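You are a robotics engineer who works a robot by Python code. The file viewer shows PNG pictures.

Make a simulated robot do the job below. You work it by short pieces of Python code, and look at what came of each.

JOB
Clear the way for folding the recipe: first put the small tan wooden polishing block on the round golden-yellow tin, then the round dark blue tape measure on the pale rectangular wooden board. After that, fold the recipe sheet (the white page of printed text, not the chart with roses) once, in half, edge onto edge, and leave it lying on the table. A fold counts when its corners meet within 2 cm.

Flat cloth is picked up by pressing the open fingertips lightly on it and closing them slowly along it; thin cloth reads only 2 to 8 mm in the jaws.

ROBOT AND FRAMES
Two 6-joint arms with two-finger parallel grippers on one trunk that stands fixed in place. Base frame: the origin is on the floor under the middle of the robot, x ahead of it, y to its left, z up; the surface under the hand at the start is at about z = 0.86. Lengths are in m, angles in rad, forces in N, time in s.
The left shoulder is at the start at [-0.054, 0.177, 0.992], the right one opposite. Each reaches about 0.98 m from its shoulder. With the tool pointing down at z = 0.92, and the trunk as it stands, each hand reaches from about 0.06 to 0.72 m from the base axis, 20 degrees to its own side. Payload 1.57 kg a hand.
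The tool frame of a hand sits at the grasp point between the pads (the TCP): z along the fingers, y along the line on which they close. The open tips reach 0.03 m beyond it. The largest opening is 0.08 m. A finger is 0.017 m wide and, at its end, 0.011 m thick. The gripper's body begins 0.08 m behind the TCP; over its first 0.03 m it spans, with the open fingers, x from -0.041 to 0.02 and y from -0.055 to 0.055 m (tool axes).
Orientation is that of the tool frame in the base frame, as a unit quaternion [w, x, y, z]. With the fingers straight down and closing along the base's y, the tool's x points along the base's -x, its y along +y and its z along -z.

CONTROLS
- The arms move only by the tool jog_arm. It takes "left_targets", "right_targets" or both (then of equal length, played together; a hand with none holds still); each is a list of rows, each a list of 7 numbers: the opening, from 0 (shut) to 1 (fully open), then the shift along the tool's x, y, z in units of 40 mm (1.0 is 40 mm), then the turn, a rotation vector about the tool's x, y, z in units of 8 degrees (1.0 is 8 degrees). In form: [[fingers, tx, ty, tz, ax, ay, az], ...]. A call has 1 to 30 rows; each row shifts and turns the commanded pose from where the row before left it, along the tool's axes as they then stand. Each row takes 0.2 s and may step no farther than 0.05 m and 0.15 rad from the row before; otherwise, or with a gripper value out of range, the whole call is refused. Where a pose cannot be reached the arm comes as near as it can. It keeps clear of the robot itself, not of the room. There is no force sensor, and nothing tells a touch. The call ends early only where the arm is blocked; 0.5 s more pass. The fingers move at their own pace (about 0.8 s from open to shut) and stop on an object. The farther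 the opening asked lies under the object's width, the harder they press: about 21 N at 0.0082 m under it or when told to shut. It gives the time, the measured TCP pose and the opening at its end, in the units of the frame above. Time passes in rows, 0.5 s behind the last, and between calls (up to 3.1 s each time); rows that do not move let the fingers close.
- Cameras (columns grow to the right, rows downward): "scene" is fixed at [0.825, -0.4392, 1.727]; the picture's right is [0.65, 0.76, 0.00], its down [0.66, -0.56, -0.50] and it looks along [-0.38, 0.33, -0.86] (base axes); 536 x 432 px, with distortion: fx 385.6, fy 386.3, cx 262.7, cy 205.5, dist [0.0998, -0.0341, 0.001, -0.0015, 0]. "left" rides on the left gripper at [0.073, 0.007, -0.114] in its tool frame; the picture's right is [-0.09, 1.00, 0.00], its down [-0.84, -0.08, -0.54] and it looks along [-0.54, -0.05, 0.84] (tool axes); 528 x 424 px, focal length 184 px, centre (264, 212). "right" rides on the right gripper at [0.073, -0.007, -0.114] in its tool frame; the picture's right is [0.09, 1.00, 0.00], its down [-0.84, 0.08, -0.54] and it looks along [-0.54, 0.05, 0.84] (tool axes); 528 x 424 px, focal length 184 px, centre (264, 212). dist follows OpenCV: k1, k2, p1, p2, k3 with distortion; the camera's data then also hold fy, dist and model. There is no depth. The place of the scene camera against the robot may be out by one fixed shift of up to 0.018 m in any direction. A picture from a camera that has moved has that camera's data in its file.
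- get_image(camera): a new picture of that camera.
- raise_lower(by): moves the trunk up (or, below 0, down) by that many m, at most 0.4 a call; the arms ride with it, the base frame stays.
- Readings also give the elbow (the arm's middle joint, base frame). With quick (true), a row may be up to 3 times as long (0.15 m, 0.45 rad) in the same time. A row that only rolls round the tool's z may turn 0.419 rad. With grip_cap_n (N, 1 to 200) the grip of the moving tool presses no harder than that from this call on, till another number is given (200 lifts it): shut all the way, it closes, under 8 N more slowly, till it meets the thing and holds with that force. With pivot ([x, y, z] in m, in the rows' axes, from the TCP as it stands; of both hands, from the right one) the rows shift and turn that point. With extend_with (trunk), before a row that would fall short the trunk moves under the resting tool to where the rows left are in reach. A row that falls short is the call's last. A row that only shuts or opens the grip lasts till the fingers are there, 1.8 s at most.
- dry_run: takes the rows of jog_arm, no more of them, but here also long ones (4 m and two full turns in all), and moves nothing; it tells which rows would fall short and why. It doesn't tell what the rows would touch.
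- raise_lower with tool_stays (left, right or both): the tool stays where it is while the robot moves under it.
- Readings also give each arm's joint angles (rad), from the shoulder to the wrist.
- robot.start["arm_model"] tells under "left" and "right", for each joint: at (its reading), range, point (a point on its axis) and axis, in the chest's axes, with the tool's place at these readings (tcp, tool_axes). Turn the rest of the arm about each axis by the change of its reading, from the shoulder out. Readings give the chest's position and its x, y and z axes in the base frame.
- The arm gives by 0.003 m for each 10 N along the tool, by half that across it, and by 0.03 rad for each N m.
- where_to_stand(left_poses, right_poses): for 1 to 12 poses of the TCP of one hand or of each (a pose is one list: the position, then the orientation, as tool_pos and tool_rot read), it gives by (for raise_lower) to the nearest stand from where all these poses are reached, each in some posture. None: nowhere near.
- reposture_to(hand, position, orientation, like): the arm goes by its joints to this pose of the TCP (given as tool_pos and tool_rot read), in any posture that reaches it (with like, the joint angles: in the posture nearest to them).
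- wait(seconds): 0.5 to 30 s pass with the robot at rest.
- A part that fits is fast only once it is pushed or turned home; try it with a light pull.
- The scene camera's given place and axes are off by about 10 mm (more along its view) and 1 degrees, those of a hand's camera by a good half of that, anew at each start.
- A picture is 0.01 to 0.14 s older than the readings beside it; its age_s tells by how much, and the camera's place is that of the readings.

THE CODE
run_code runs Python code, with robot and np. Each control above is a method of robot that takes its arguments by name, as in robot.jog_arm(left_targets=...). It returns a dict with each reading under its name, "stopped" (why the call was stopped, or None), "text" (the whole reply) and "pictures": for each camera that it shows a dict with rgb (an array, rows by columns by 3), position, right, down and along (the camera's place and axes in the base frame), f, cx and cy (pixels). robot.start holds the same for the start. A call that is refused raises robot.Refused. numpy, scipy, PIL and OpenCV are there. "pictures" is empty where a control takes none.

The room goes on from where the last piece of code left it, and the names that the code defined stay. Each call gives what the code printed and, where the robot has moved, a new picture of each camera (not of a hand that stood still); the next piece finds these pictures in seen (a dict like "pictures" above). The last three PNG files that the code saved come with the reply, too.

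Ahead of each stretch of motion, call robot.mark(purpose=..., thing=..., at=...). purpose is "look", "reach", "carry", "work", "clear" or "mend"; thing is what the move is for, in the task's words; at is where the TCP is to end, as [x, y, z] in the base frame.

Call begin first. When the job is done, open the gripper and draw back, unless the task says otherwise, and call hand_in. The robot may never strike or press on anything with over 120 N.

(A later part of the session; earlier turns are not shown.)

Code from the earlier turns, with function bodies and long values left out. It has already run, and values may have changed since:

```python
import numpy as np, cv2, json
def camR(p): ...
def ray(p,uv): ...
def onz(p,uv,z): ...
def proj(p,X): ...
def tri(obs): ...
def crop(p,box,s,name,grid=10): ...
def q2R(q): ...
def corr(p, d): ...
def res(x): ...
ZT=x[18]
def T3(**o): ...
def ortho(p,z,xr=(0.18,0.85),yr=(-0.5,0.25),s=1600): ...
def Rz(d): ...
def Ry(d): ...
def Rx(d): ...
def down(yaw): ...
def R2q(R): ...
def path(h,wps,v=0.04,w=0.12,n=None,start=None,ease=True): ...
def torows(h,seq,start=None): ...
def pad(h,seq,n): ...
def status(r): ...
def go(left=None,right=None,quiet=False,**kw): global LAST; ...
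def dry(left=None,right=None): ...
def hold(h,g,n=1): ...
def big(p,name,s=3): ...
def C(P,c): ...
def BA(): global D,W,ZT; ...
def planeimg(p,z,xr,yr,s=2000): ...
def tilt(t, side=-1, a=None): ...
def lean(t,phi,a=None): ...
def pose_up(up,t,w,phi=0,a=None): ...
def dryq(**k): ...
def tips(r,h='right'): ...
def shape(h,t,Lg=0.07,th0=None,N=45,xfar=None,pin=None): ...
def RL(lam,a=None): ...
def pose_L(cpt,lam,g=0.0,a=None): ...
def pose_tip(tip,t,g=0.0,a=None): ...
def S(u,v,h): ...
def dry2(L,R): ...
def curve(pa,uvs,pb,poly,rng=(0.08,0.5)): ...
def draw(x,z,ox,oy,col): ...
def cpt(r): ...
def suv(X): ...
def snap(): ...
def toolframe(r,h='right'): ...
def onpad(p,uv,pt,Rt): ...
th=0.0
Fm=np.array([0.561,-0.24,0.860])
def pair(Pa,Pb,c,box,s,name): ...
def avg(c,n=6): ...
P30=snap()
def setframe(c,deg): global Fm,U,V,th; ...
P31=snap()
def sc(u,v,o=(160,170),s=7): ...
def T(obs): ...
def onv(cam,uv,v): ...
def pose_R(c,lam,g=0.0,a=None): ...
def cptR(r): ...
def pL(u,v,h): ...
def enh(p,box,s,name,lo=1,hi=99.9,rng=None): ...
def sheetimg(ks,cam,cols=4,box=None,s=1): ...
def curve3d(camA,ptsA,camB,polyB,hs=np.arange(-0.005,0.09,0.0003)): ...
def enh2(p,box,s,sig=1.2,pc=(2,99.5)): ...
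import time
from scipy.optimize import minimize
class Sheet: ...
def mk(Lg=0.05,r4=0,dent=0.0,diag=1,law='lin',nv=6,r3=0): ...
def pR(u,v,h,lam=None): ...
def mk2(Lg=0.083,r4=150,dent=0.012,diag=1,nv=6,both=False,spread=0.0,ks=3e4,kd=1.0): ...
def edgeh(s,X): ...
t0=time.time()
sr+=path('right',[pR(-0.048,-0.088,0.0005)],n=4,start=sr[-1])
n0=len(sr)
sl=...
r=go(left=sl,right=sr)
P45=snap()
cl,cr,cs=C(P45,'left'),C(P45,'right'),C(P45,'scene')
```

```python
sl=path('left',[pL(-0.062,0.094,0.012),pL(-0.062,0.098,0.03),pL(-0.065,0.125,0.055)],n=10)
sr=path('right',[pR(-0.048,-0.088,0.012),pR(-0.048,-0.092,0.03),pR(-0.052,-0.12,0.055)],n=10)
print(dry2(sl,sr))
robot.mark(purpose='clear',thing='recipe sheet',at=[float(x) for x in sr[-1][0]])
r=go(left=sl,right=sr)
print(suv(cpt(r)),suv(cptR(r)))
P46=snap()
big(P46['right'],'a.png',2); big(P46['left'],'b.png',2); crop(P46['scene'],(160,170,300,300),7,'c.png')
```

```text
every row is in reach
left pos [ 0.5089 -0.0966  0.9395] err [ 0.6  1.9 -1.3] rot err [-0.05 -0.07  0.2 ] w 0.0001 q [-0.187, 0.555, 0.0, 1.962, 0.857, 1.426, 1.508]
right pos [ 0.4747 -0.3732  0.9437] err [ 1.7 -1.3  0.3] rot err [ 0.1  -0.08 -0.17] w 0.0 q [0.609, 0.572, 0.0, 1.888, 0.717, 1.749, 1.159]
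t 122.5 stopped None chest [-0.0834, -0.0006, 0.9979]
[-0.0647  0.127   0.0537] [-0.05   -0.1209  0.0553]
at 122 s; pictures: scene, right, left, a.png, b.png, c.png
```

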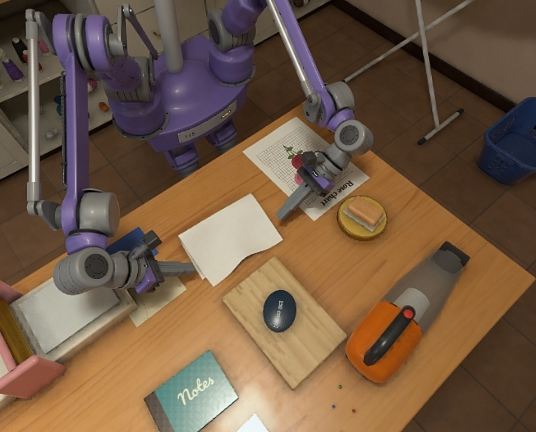

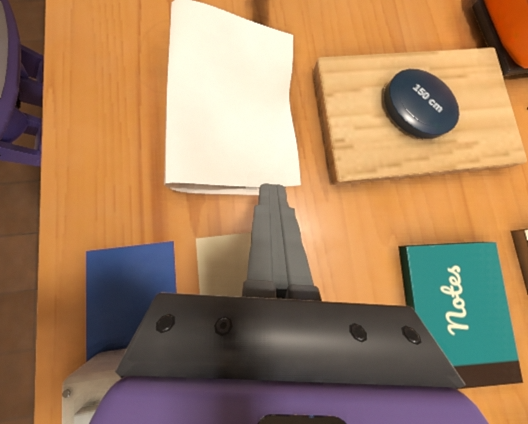

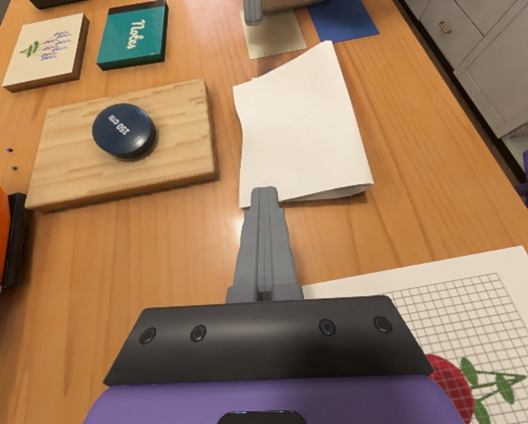

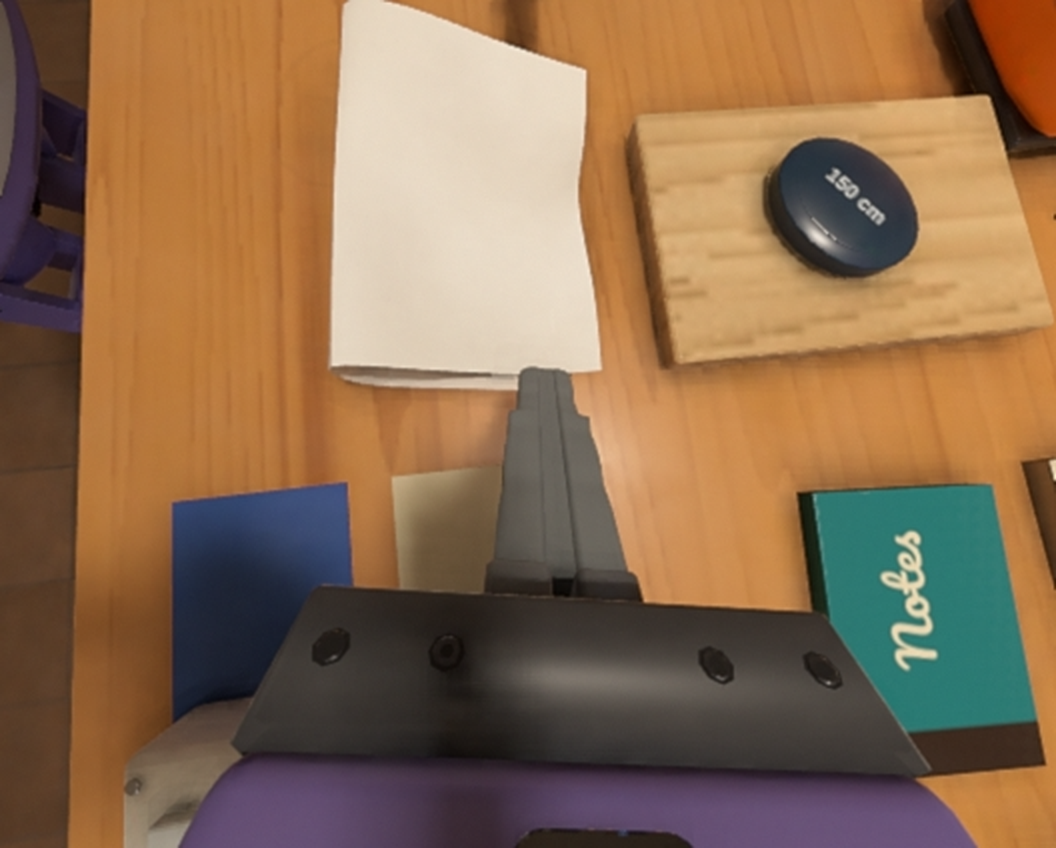

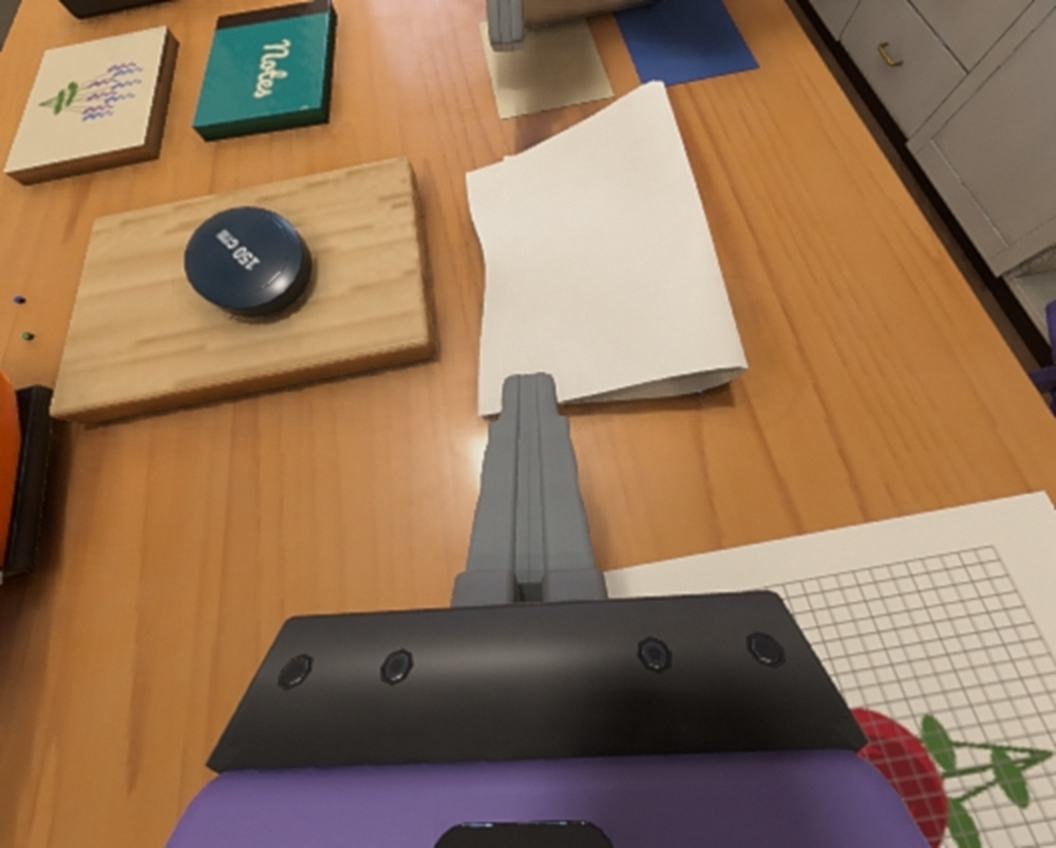

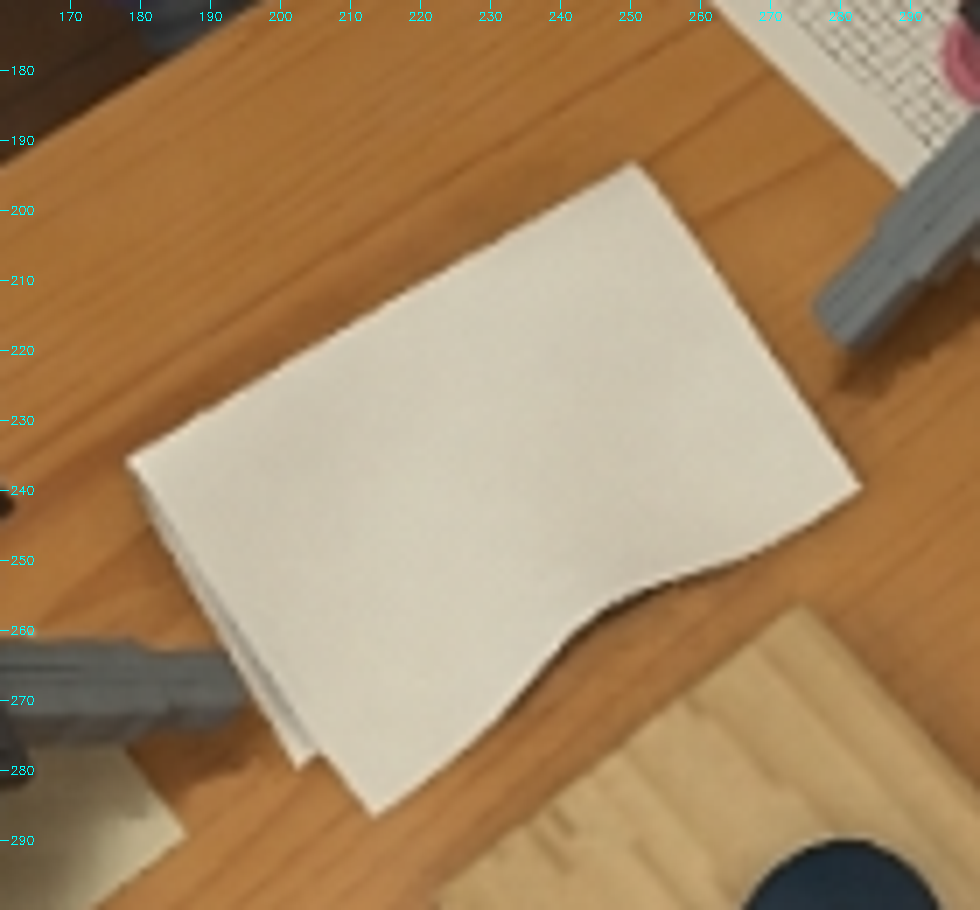

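```python
cl,cr,cs=C(P46,'left'),C(P46,'right'),C(P46,'scene')
crop(P46['right'],(155,160,315,210),7,'a.png'); crop(P46['left'],(230,160,390,220),7,'b.png'); crop(P46['left'],(225,30,345,100),8,'c.png')
print('topL',T([(cl,(239.5,207.5)),(cr,(293.3,35.3)),(cs,(283,239.5))]))
print('topR',T([(cl,(233,86.3)),(cr,(300.5,185.3)),(cs,(213.3,286.7))]))
print('botR',T([(cl,(251.7,78.3)),(cs,(202.2,280))]))
print('foldL',T([(cl,(373.3,184)),(cs,(250.5,193))]))
print('foldR',T([(cr,(165.3,183.5)),(cs,(178,235.5))]))
print('notch',T([(cr,(289.5,98)),(cs,(244,259))]))
```

```text
topL (array([-0.0297,  0.1149,  0.0061]), ([array([ 0. , -0.4]), array([-0.3,  0.1]), array([0.3, 0.1])],))
topR (array([-0.0099, -0.0866, -0.0011]), ([array([ 0.1, -0.3]), array([-0. ,  0.6]), array([ 0.4, -0.1])],))
botR (array([-0.0384, -0.1029, -0.003 ]), ([array([ 0.1, -0.1]), array([0.1, 0. ])],))
foldL (array([-0.1731,  0.1023,  0.0338]), ([array([ 1.5, -0.4]), array([0.2, 0.5])],))
foldR (array([-0.1475, -0.1079,  0.0462]), ([array([-0.2, -0.1]), array([0. , 0.1])],))
notch (array([-0.0296,  0.0061,  0.0227]), ([array([2.3, 3.4]), array([ 0.3, -1.9])],))
at 122 s; pictures: a.png, b.png, c.png
```

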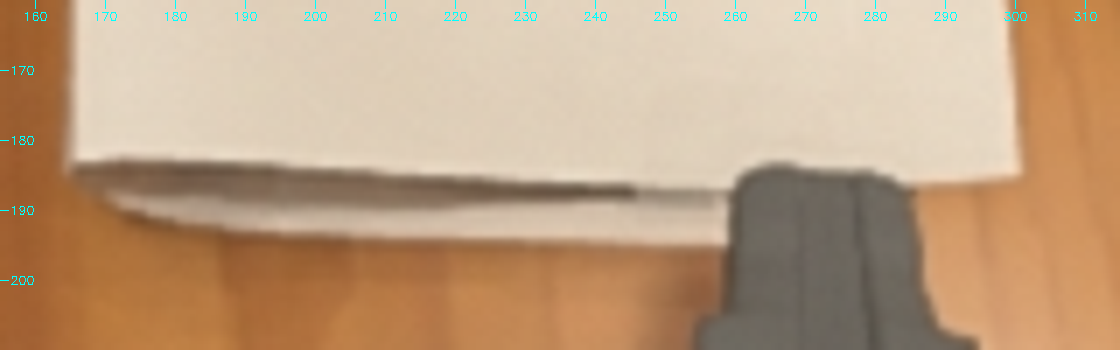

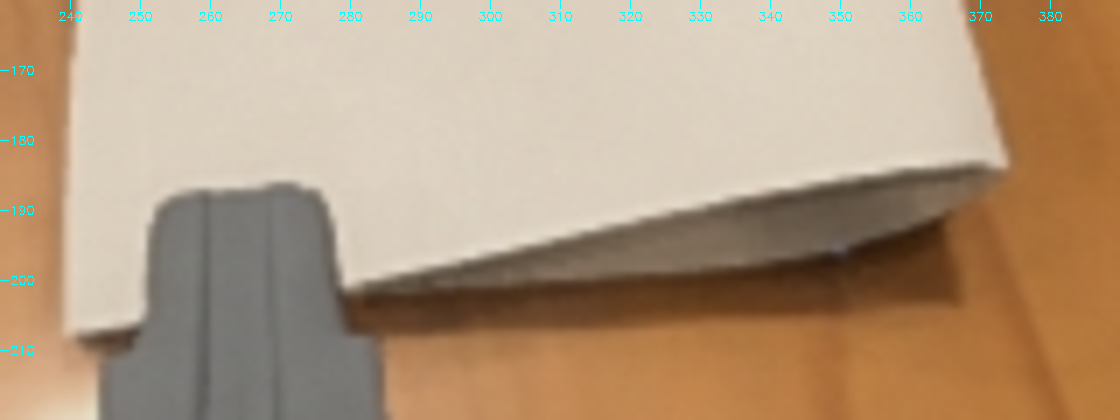

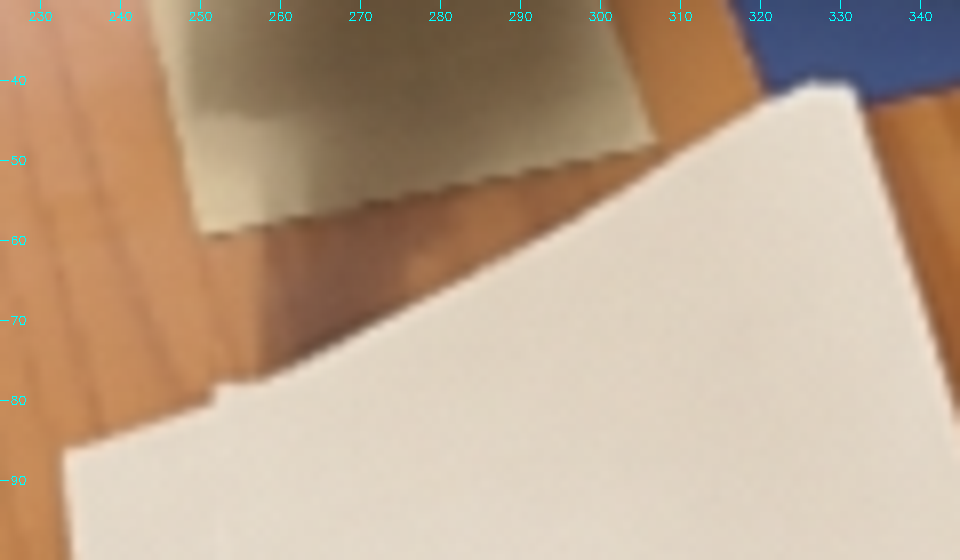

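```python
def onplane(cam,uv,A,B):
    a=suv(onz(cam,uv,ZT)); o=suv(cam['position']); n=np.array([-(B-A)[1],(B-A)[0],0]); t=((A-o)@n)/((a-o)@n); return o+t*(a-o)
def show(c_):
    d=np.diff(c_[:,:3],axis=0); s_=np.r_[0,np.cumsum(np.linalg.norm(d,axis=1))]
    print(np.c_[c_[:,:3],s_,np.r_[np.degrees(np.arctan2(d[:,2],-d[:,0])),np.nan]])
A=suv(onz(cl,(280,202),ZT+0.001)); Bf=np.array([-0.1731,0.1023,0.0338]); print(A)
dirL=np.array([-np.cos(np.radians(4.0)),-np.sin(np.radians(4.0)),0])
show(np.array([onplane(cl,uv,A,A+dirL) for uv in [(280,202),(300,201),(320,199.5),(335,198),(350,196),(360,193),(368,189),(373.3,184)]]))
A=suv(onz(cr,(258,195),ZT+0.001)); print(A)
show(np.array([onplane(cr,uv,A,A+dirL) for uv in [(258,195),(230,194.3),(200,193.7),(185,192.7),(175,190.5),(169,187.5),(165.3,184.5)]]))
crop(P30['right'],(230,30,410,250),4,'a.png'); crop(P31['right'],(160,10,370,250),4,'b.png'); crop(P31['left'],(140,120,300,300),5,'c.png')
```

```text
[-0.0779  0.1076  0.0007]
[[-0.0779  0.1076  0.0007  0.     -6.3325]
 [-0.1022  0.1059 -0.002   0.0245 -2.1968]
 [-0.1264  0.1042 -0.0029  0.0489  2.0705]
 [-0.1442  0.103  -0.0022  0.0667  8.018 ]
 [-0.1611  0.1018  0.0001  0.0838 39.2529]
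 [-0.1698  0.1012  0.0072  0.095  66.9394]
 [-0.1741  0.1009  0.0174  0.1061 91.8706]
 [-0.1737  0.1009  0.03    0.1187     nan]]
[-0.061  -0.1023  0.0007]
[[-0.061  -0.1023  0.0007  0.      5.1021]
 [-0.0937 -0.1046  0.0037  0.0329  3.7664]
 [-0.1275 -0.1069  0.0059  0.0669 16.8618]
 [-0.1426 -0.108   0.0105  0.0827 56.2163]
 [-0.1493 -0.1084  0.0205  0.0948 87.1116]
 [-0.1499 -0.1085  0.0329  0.1072 98.1825]
 [-0.1484 -0.1084  0.0439  0.1183     nan]]
at 122 s; pictures: a.png, b.png, c.png
```

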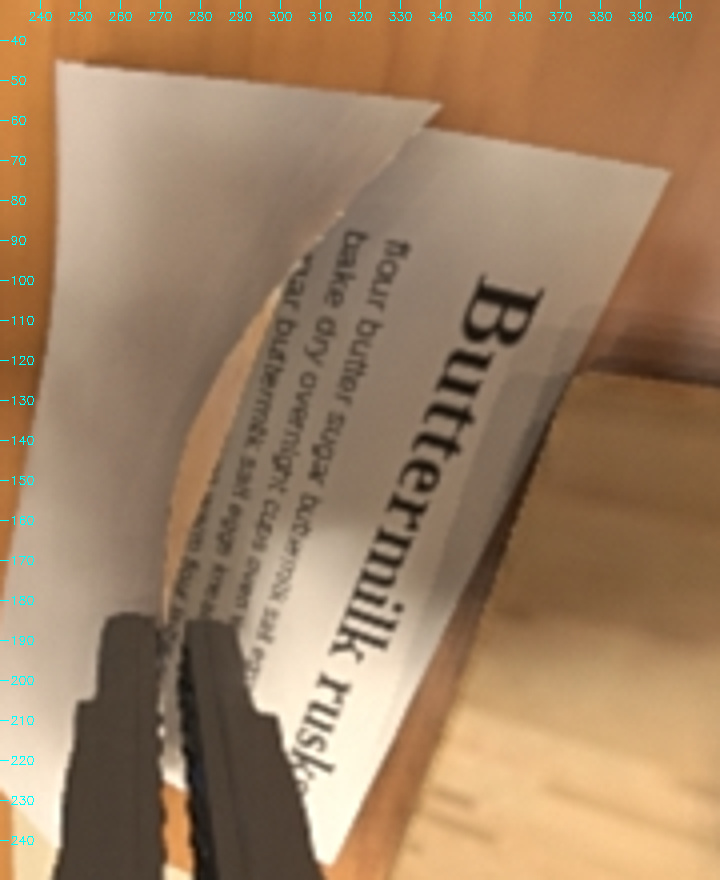

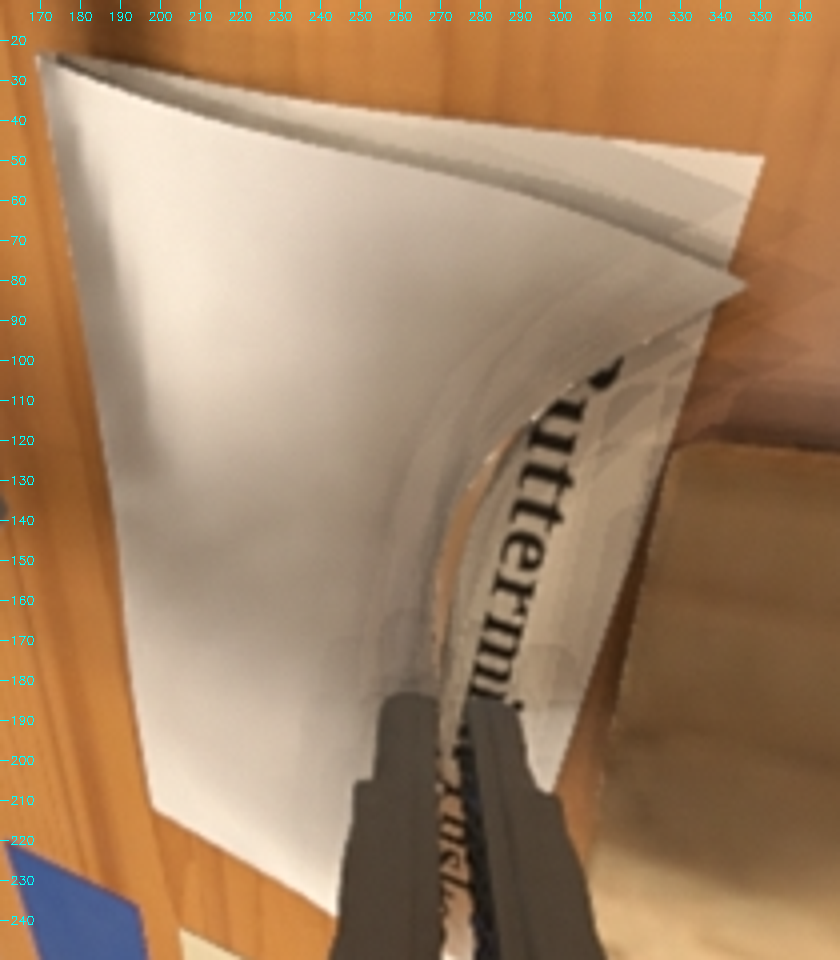

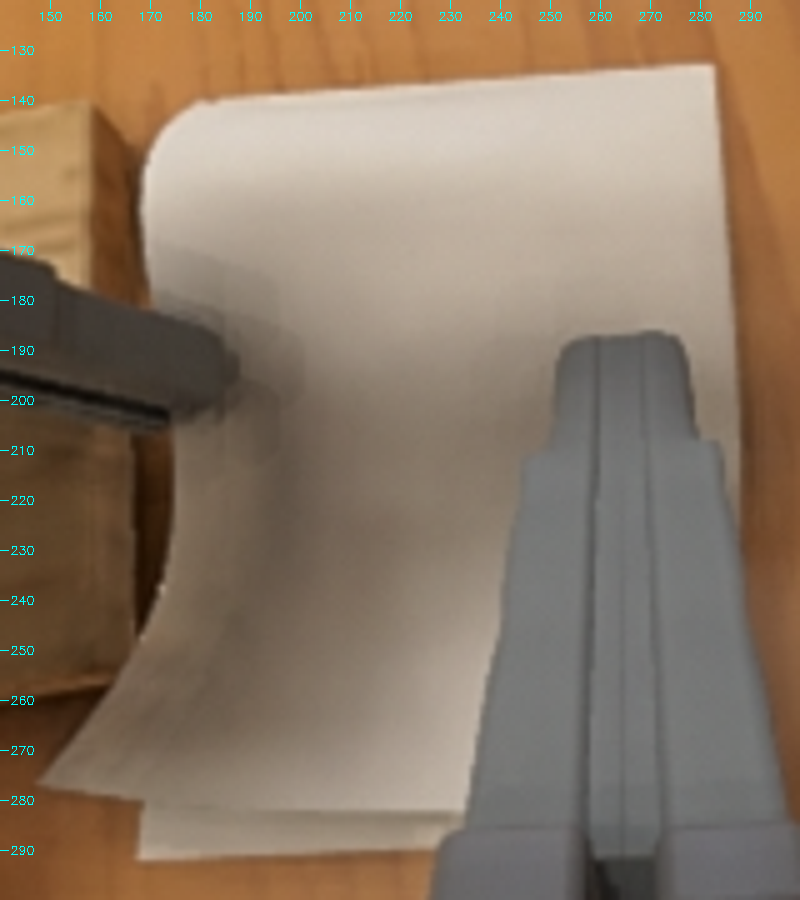

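```python
def el2d(Lg,end,n=8,pin=2):
    L=0.297/n
    def f(a):
        ph=np.r_[np.zeros(pin),a]; P=np.vstack([[0,0],np.cumsum(np.c_[np.cos(ph),np.sin(ph)]*L,0)])
        m=np.full(n+1,0.297/(n+1))
        return 1e3*(0.5*Lg**3/L*(np.diff(ph)**2).sum()+(m*P[:,1]).sum()+1e3*((P[-1]-end)**2).sum()+1e3*(np.minimum(P[:,1],0)**2).sum())
    r=minimize(f,np.radians([3,8,15,30,45,52]),method='BFGS'); ph=np.r_[np.zeros(pin),r.x]; return np.round(np.degrees(np.diff(ph)))
end=np.array([0.2665*0.297/0.294,0.0845])
for Lg in [0.03,0.045,0.055,0.07,0.085,0.1]: print(Lg,el2d(Lg,end))
t0=time.time()
for both,ks in [(True,1e5),(False,1e5)]:
  for Lg in [0.05,0.06]:
    for r4 in [0,60]:
        s=mk2(Lg=Lg,r4=r4,nv=6,diag=2,both=both,ks=ks); X=s.prof([0,0,70,122,0,0,0])+np.random.randn(len(s.X0),3)*2e-4
        X=s.solve(X,4000); print(both,Lg,r4,s.rep(X),edgeh(s,X)[0])
print(time.time()-t0)
```

```text
0.03 [ 0. -0.  5. 13. 12. 10.  7.]
0.045 [ 0. -0.  5. 12. 13. 11.  7.]
0.055 [ 0. -0.  5. 12. 13. 11.  7.]
0.07 [ 0. -0.  5. 12. 13. 11.  7.]
0.085 [ 0. -0.  6. 11. 13. 11.  7.]
0.1 [ 0. -0.  6. 11. 13. 11.  7.]
True 0.05 0 {'ang': [0, 38, 105, 50, -2, 0, 2], 'dR': [66, -2, 2], 'dL': [73, -9, 2], 'dM': [59, -6, 16], 'hf': [44, 43], 'E': 10846, 'it': 4000} [2, 4, 2, 16, 8, 2, 2]
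True 0.05 60 {'ang': [0, 0, 32, 149, 0, 0, -2], 'dR': [6, 4, 2], 'dL': [6, -4, 2], 'dM': [-7, 0, 13], 'hf': [22, 22], 'E': 9082, 'it': 4000} [2, 6, 2, 13, 2, 6, 2]
True 0.06 0 {'ang': [0, 61, 88, 52, 1, 0, 1], 'dR': [81, 3, 2], 'dL': [81, -3, 2], 'dM': [66, 0, 2], 'hf': [50, 50], 'E': 13142, 'it': 4000} [2, 3, 7, 2, 7, 3, 2]
True 0.06 60 {'ang': [0, 0, 45, 142, 7, -18, 3], 'dR': [8, 0, 13], 'dL': [12, -6, 14], 'dM': [-4, -2, 9], 'hf': [25, 29], 'E': 11607, 'it': 4000} [13, 7, 7, 9, 2, 10, 14]
False 0.05 0 {'ang': [0, 42, 103, 52, -5, 0, 0], 'dR': [72, 3, 2], 'dL': [72, -4, 2], 'dM': [56, 0, 2], 'hf': [45, 45], 'E': 4515, 'it': 4000} [2, 3, 3, 2, 3, 3, 2]
False 0.05 60 {'ang': [0, 0, 34, 154, 0, -1, 4], 'dR': [7, 5, 2], 'dL': [6, -2, 6], 'dM': [-10, 1, 8], 'hf': [24, 21], 'E': 2781, 'it': 4000} [2, 3, 2, 8, 2, 2, 6]
False 0.06 0 {'ang': [0, 0, 58, 88, 51, 5, 0], 'dR': [1, 4, 2], 'dL': [1, -4, 2], 'dM': [-17, 0, 3], 'hf': [32, 32], 'E': 6150, 'it': 4000} [2, 3, 2, 3, 2, 2, 2]
False 0.06 60 {'ang': [0, 0, 31, 133, 37, -17, 9], 'dR': [2, 4, 7], 'dL': [2, -4, 6], 'dM': [-15, 0, 9], 'hf': [19, 19], 'E': 3786, 'it': 4000} [7, 2, 2, 9, 2, 2, 6]
11.451607942581177
at 122 s; pictures: none, as the robot has not moved
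```

```python
print('board side',[onz(cl,uv,ZT) for uv in [(208,88),(213,135),(218.5,177)]],[onz(cr,uv,ZT) for uv in [(314,68),(322,125),(330,177)]])
o=S(-0.0433,0.0025,0); setframe((o[0],o[1]),-6.1); print(Fm,th)
def pL(u,v,h,lam=50,a=None): return pose_L(S(u,v,h),lam,0.0,a)
def pR(u,v,h,lam=40,a=None): return pose_R(S(u,v,h),lam,0.0,a)
vL_,vR_=0.021,-0.023
sl=path('left',[pL(-0.07,0.06,0.06),pL(-0.106,vL_,0.048)],n=7)
sr=path('right',[pR(-0.07,-0.062,0.062),pR(-0.106,vR_,0.050)],n=7)
arc=[(-0.111,0.039),(-0.120,0.0345),(-0.129,0.028),(-0.135,0.020),(-0.139,0.010),(-0.139,0.002)]
sl+=[pL(u,vL_,h) for u,h in arc]; sr+=[pR(u-0.002,vR_,h+(0.001 if h>0.02 else 0)) for u,h in arc]
print(len(sl),dry2(sl,sr))
robot.mark(purpose='mend',thing='fold of the recipe sheet (close and crease it firmly)',at=[float(x) for x in sl[-1][0]])
r=go(left=sl,right=sr)
print(suv(cpt(r)),suv(cptR(r)))
P47=snap()
big(P47['right'],'a.png',2); big(P47['left'],'b.png',2); crop(P47['scene'],(160,170,300,300),7,'c.png')
```

```text
board side [array([ 0.5619, -0.3394,  0.8597]), array([ 0.5625, -0.249 ,  0.8597]), array([ 0.5616, -0.1812,  0.8597])] [array([ 0.5632, -0.1757,  0.8597]), array([ 0.5614, -0.2575,  0.8597]), array([ 0.5608, -0.3267,  0.8597])]
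[ 0.5057 -0.2404  0.86  ] -6.1
13 every row is in reach
left pos [ 0.3717 -0.1864  0.8887] err [0.1 0.9 0.9] rot err [-0.12 -0.01 -0.07] w 0.0001 q [-0.422, 0.428, 0.0, 2.309, 0.819, 1.243, 1.676]
right pos [ 0.3639 -0.2612  0.8899] err [ 2.2 -0.3 -0.5] rot err [-0.01 -0.3   0.04] w 0.0 q [0.525, 0.316, 0.0, 2.267, 0.709, 1.738, 1.159]
t 125.5 stopped None chest [-0.0834, -0.0006, 0.998]
[-0.139   0.0218  0.0029] [-0.1387 -0.023   0.0015]
at 126 s; pictures: scene, right, left, a.png, b.png, c.png
```

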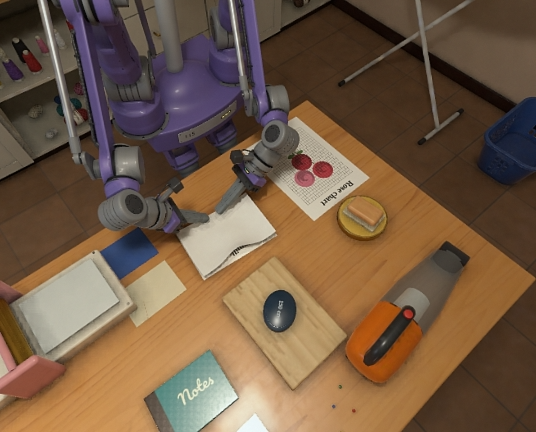

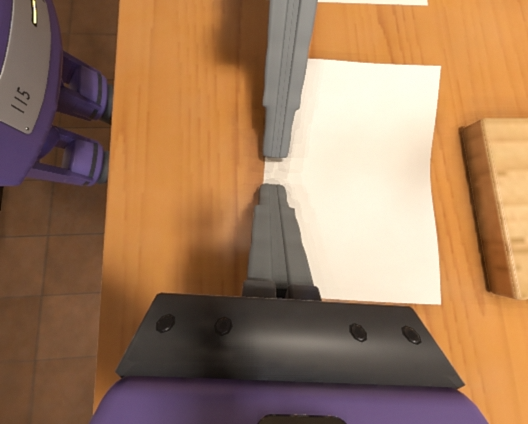

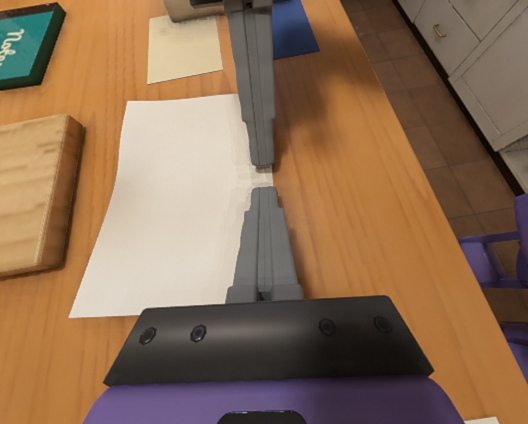

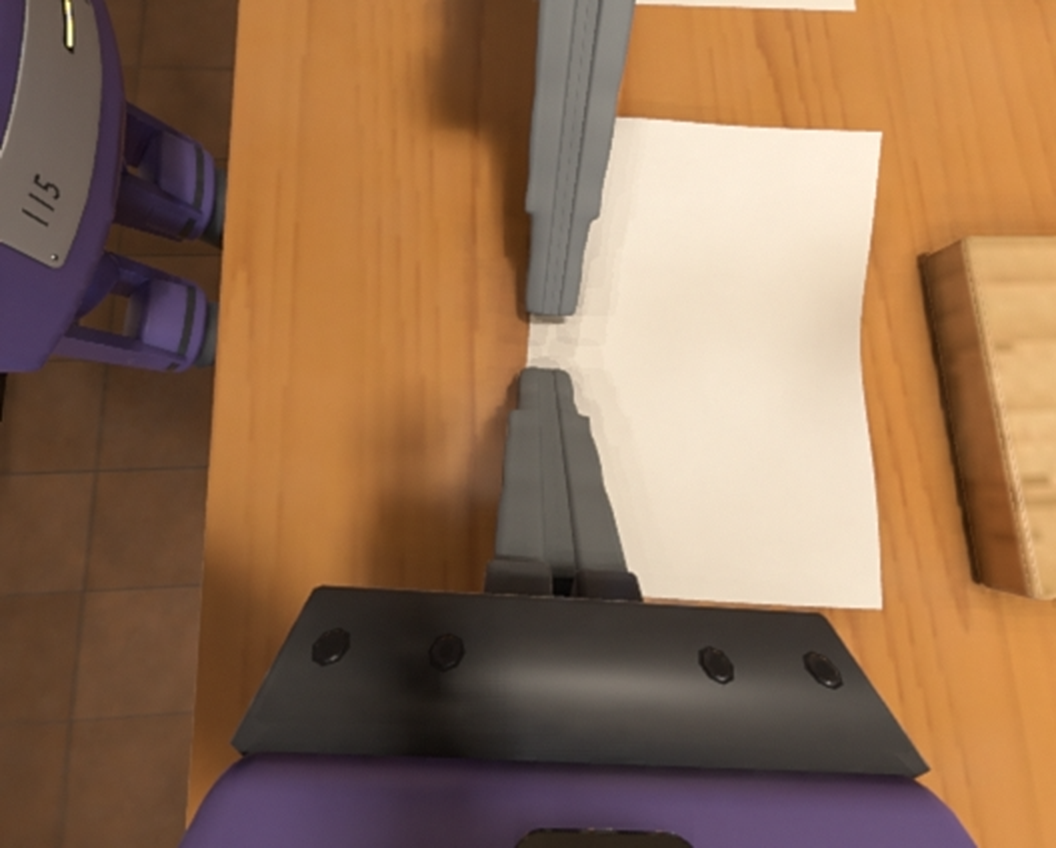

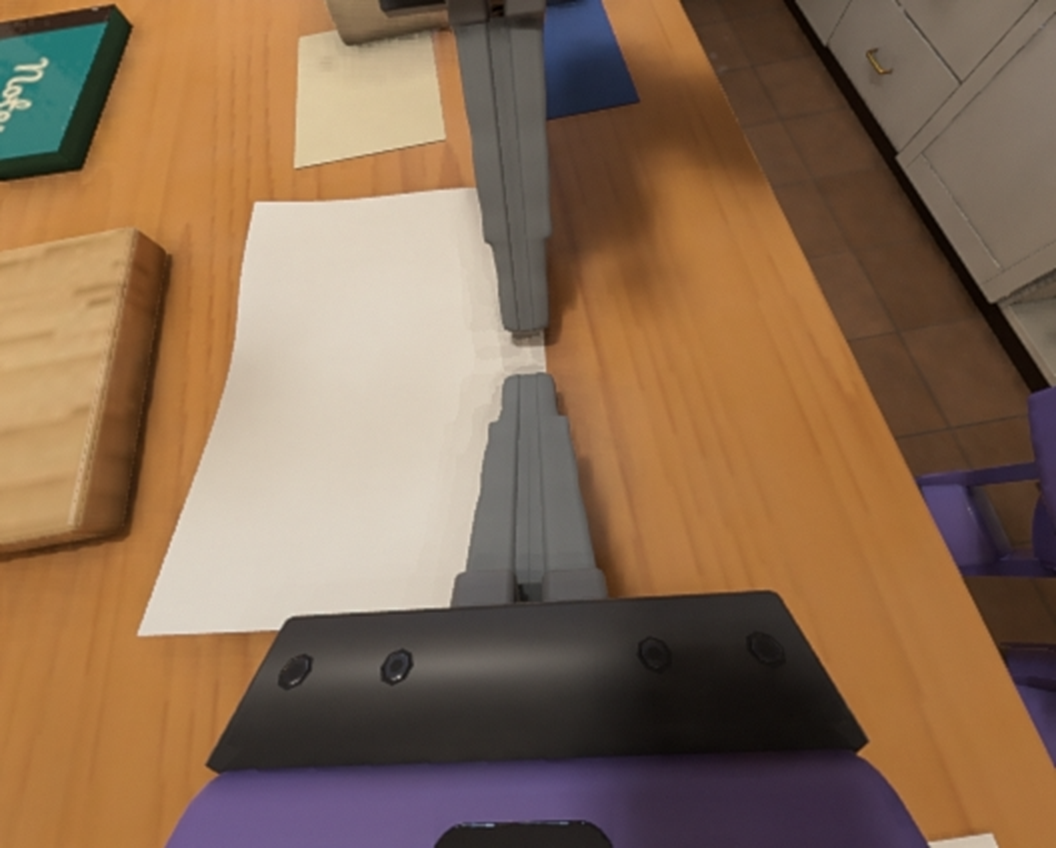

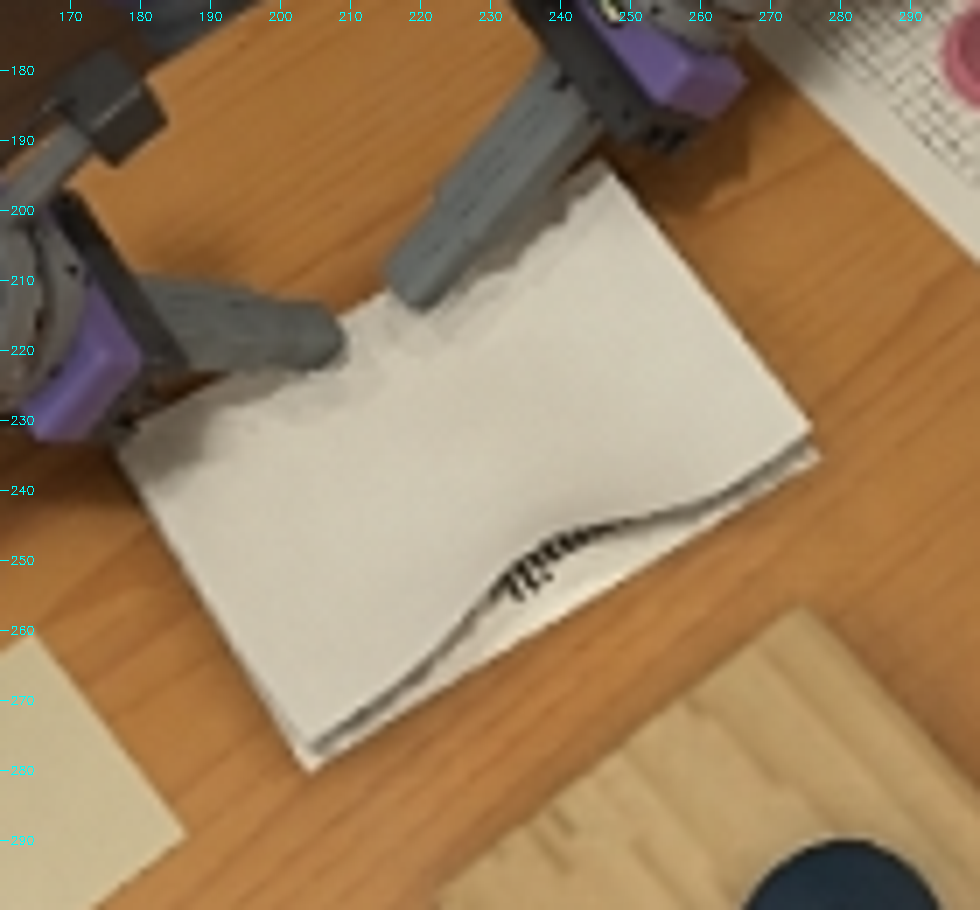

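```python
cl,cr,cs=C(P47,'left'),C(P47,'right'),C(P47,'scene')
print('topL',T([(cl,(69,317.5)),(cr,(441,66))]),'\ntopR',T([(cl,(127.3,101.3)),(cr,(440.5,304))]))
UF=-0.1395
def dab(vl,vr,nh=2):
    L_=[pL(UF,vl+0.0015,-0.004),pL(UF,vl+0.0035,-0.010)]+[pL(UF,vl+0.0035,-0.010)]*nh
    R_=[pR(UF-0.002,vr-0.0015,-0.004),pR(UF-0.002,vr-0.003,-0.009)]+[pR(UF-0.002,vr-0.003,-0.009)]*nh
    return L_,R_
sl,sr=dab(0.021,-0.023,1)
robot.mark(purpose='work',thing='fold of the recipe sheet (crease it firmly)',at=[float(x) for x in pL(UF,0.09,0.0)[0]])
r=go(left=sl,right=sr)
print(suv(cpt(r)),suv(cptR(r)))
P48=snap()
big(P48['right'],'a.png',2); crop(P48['scene'],(160,170,300,300),7,'c.png')
```

```text
topL (array([0.002 , 0.1033, 0.0267]), ([array([-0.8,  0.1]), array([-0.6,  0.3])],)) 
topR (array([-0.0007, -0.097 ,  0.019 ]), ([array([0.5, 0.2]), array([0.7, 0.2])],))
left pos [ 0.3717 -0.1853  0.8848] err [ 0.2 -1.6  9. ] rot err [-1.9  -0.1   0.29] w 0.0001 q [-0.414, 0.443, 0.0, 2.337, 0.852, 1.243, 1.66]
right pos [ 0.363  -0.2626  0.8895] err [ 2.1  1.3 10.1] rot err [ 1.24 -0.77 -0.02] w 0.0 q [0.538, 0.337, 0.0, 2.288, 0.731, 1.751, 1.152]
t 126.8 stopped None chest [-0.0852, 0.0007, 0.9964]
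[-0.1389  0.0221 -0.0004] [-0.1392 -0.0239  0.0014]
at 127 s; pictures: scene, a.png, c.png
```

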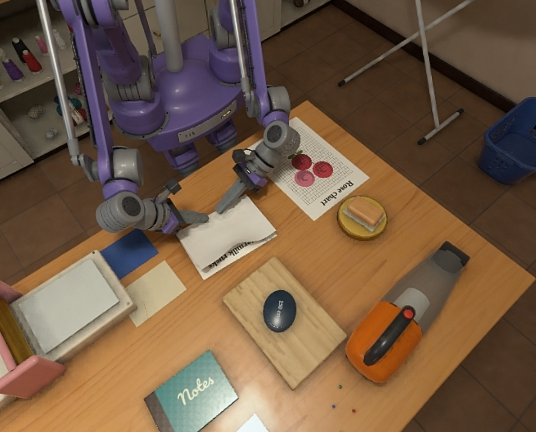

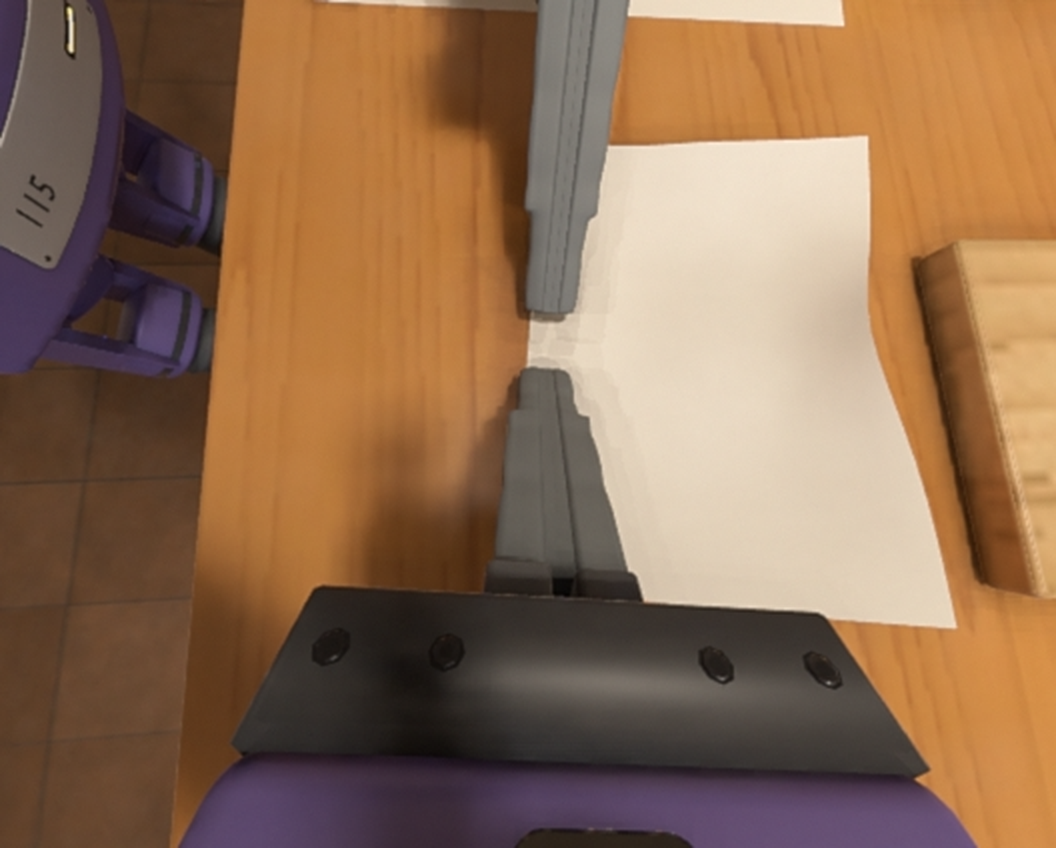

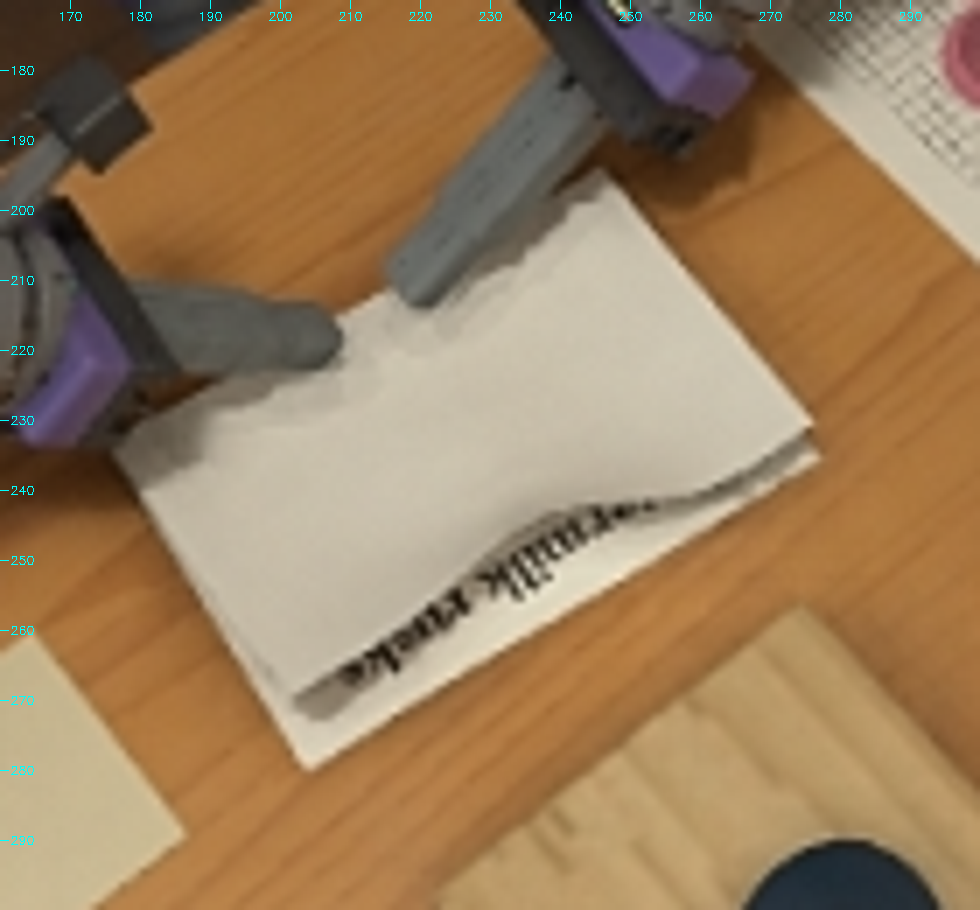

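```python
sl=[];sr=[]
vl,vr=0.021,-0.023
for nl,nr in [(0.054,-0.055),(0.089,-0.089)]:
    sl+=[pL(UF,vl+0.002,0.0005)]; sr+=[pR(UF-0.002,vr-0.002,0.0005)]
    for f in (0.3,0.72,1.0):
        sl+=[pL(UF,vl+(nl-vl)*f,0.0005)]; sr+=[pR(UF-0.002,vr+(nr-vr)*f,0.0005)]
    a,b=dab(nl,nr,4); sl+=a; sr+=b; vl,vr=nl,nr
sl+=[pL(UF,vl+0.001,-0.004),pL(UF,vl-0.001,-0.001)]; sr+=[pR(UF-0.002,vr-0.001,-0.004),pR(UF-0.002,vr+0.001,-0.001)]
print(len(sl),dry2(sl,sr))
r=go(left=sl,right=sr)
print(suv(cpt(r)),suv(cptR(r)))
P49=snap()
big(P49['right'],'a.png',2); big(P49['left'],'b.png',2); crop(P49['scene'],(160,170,300,300),7,'c.png')
```

```text
22 every row is in reach
left pos [ 0.3786 -0.1182  0.8865] err [0.4 2.4 1.7] rot err [-0.74 -0.16  0.11] w 0.0001 q [-0.278, 0.393, 0.0, 2.339, 0.859, 1.347, 1.571]
right pos [ 0.3549 -0.3262  0.8893] err [ 0.6 -0.7  1.9] rot err [ 0.6  -0.43  0.09] w 0.0 q [0.654, 0.398, 0.0, 2.241, 0.698, 1.824, 1.059]
t 131.8 stopped None chest [-0.0846, 0.0, 0.9957]
[-0.1392  0.0901  0.0009] [-0.1407 -0.0883  0.001 ]
at 132 s; pictures: scene, right, left, a.png, b.png, c.png
```

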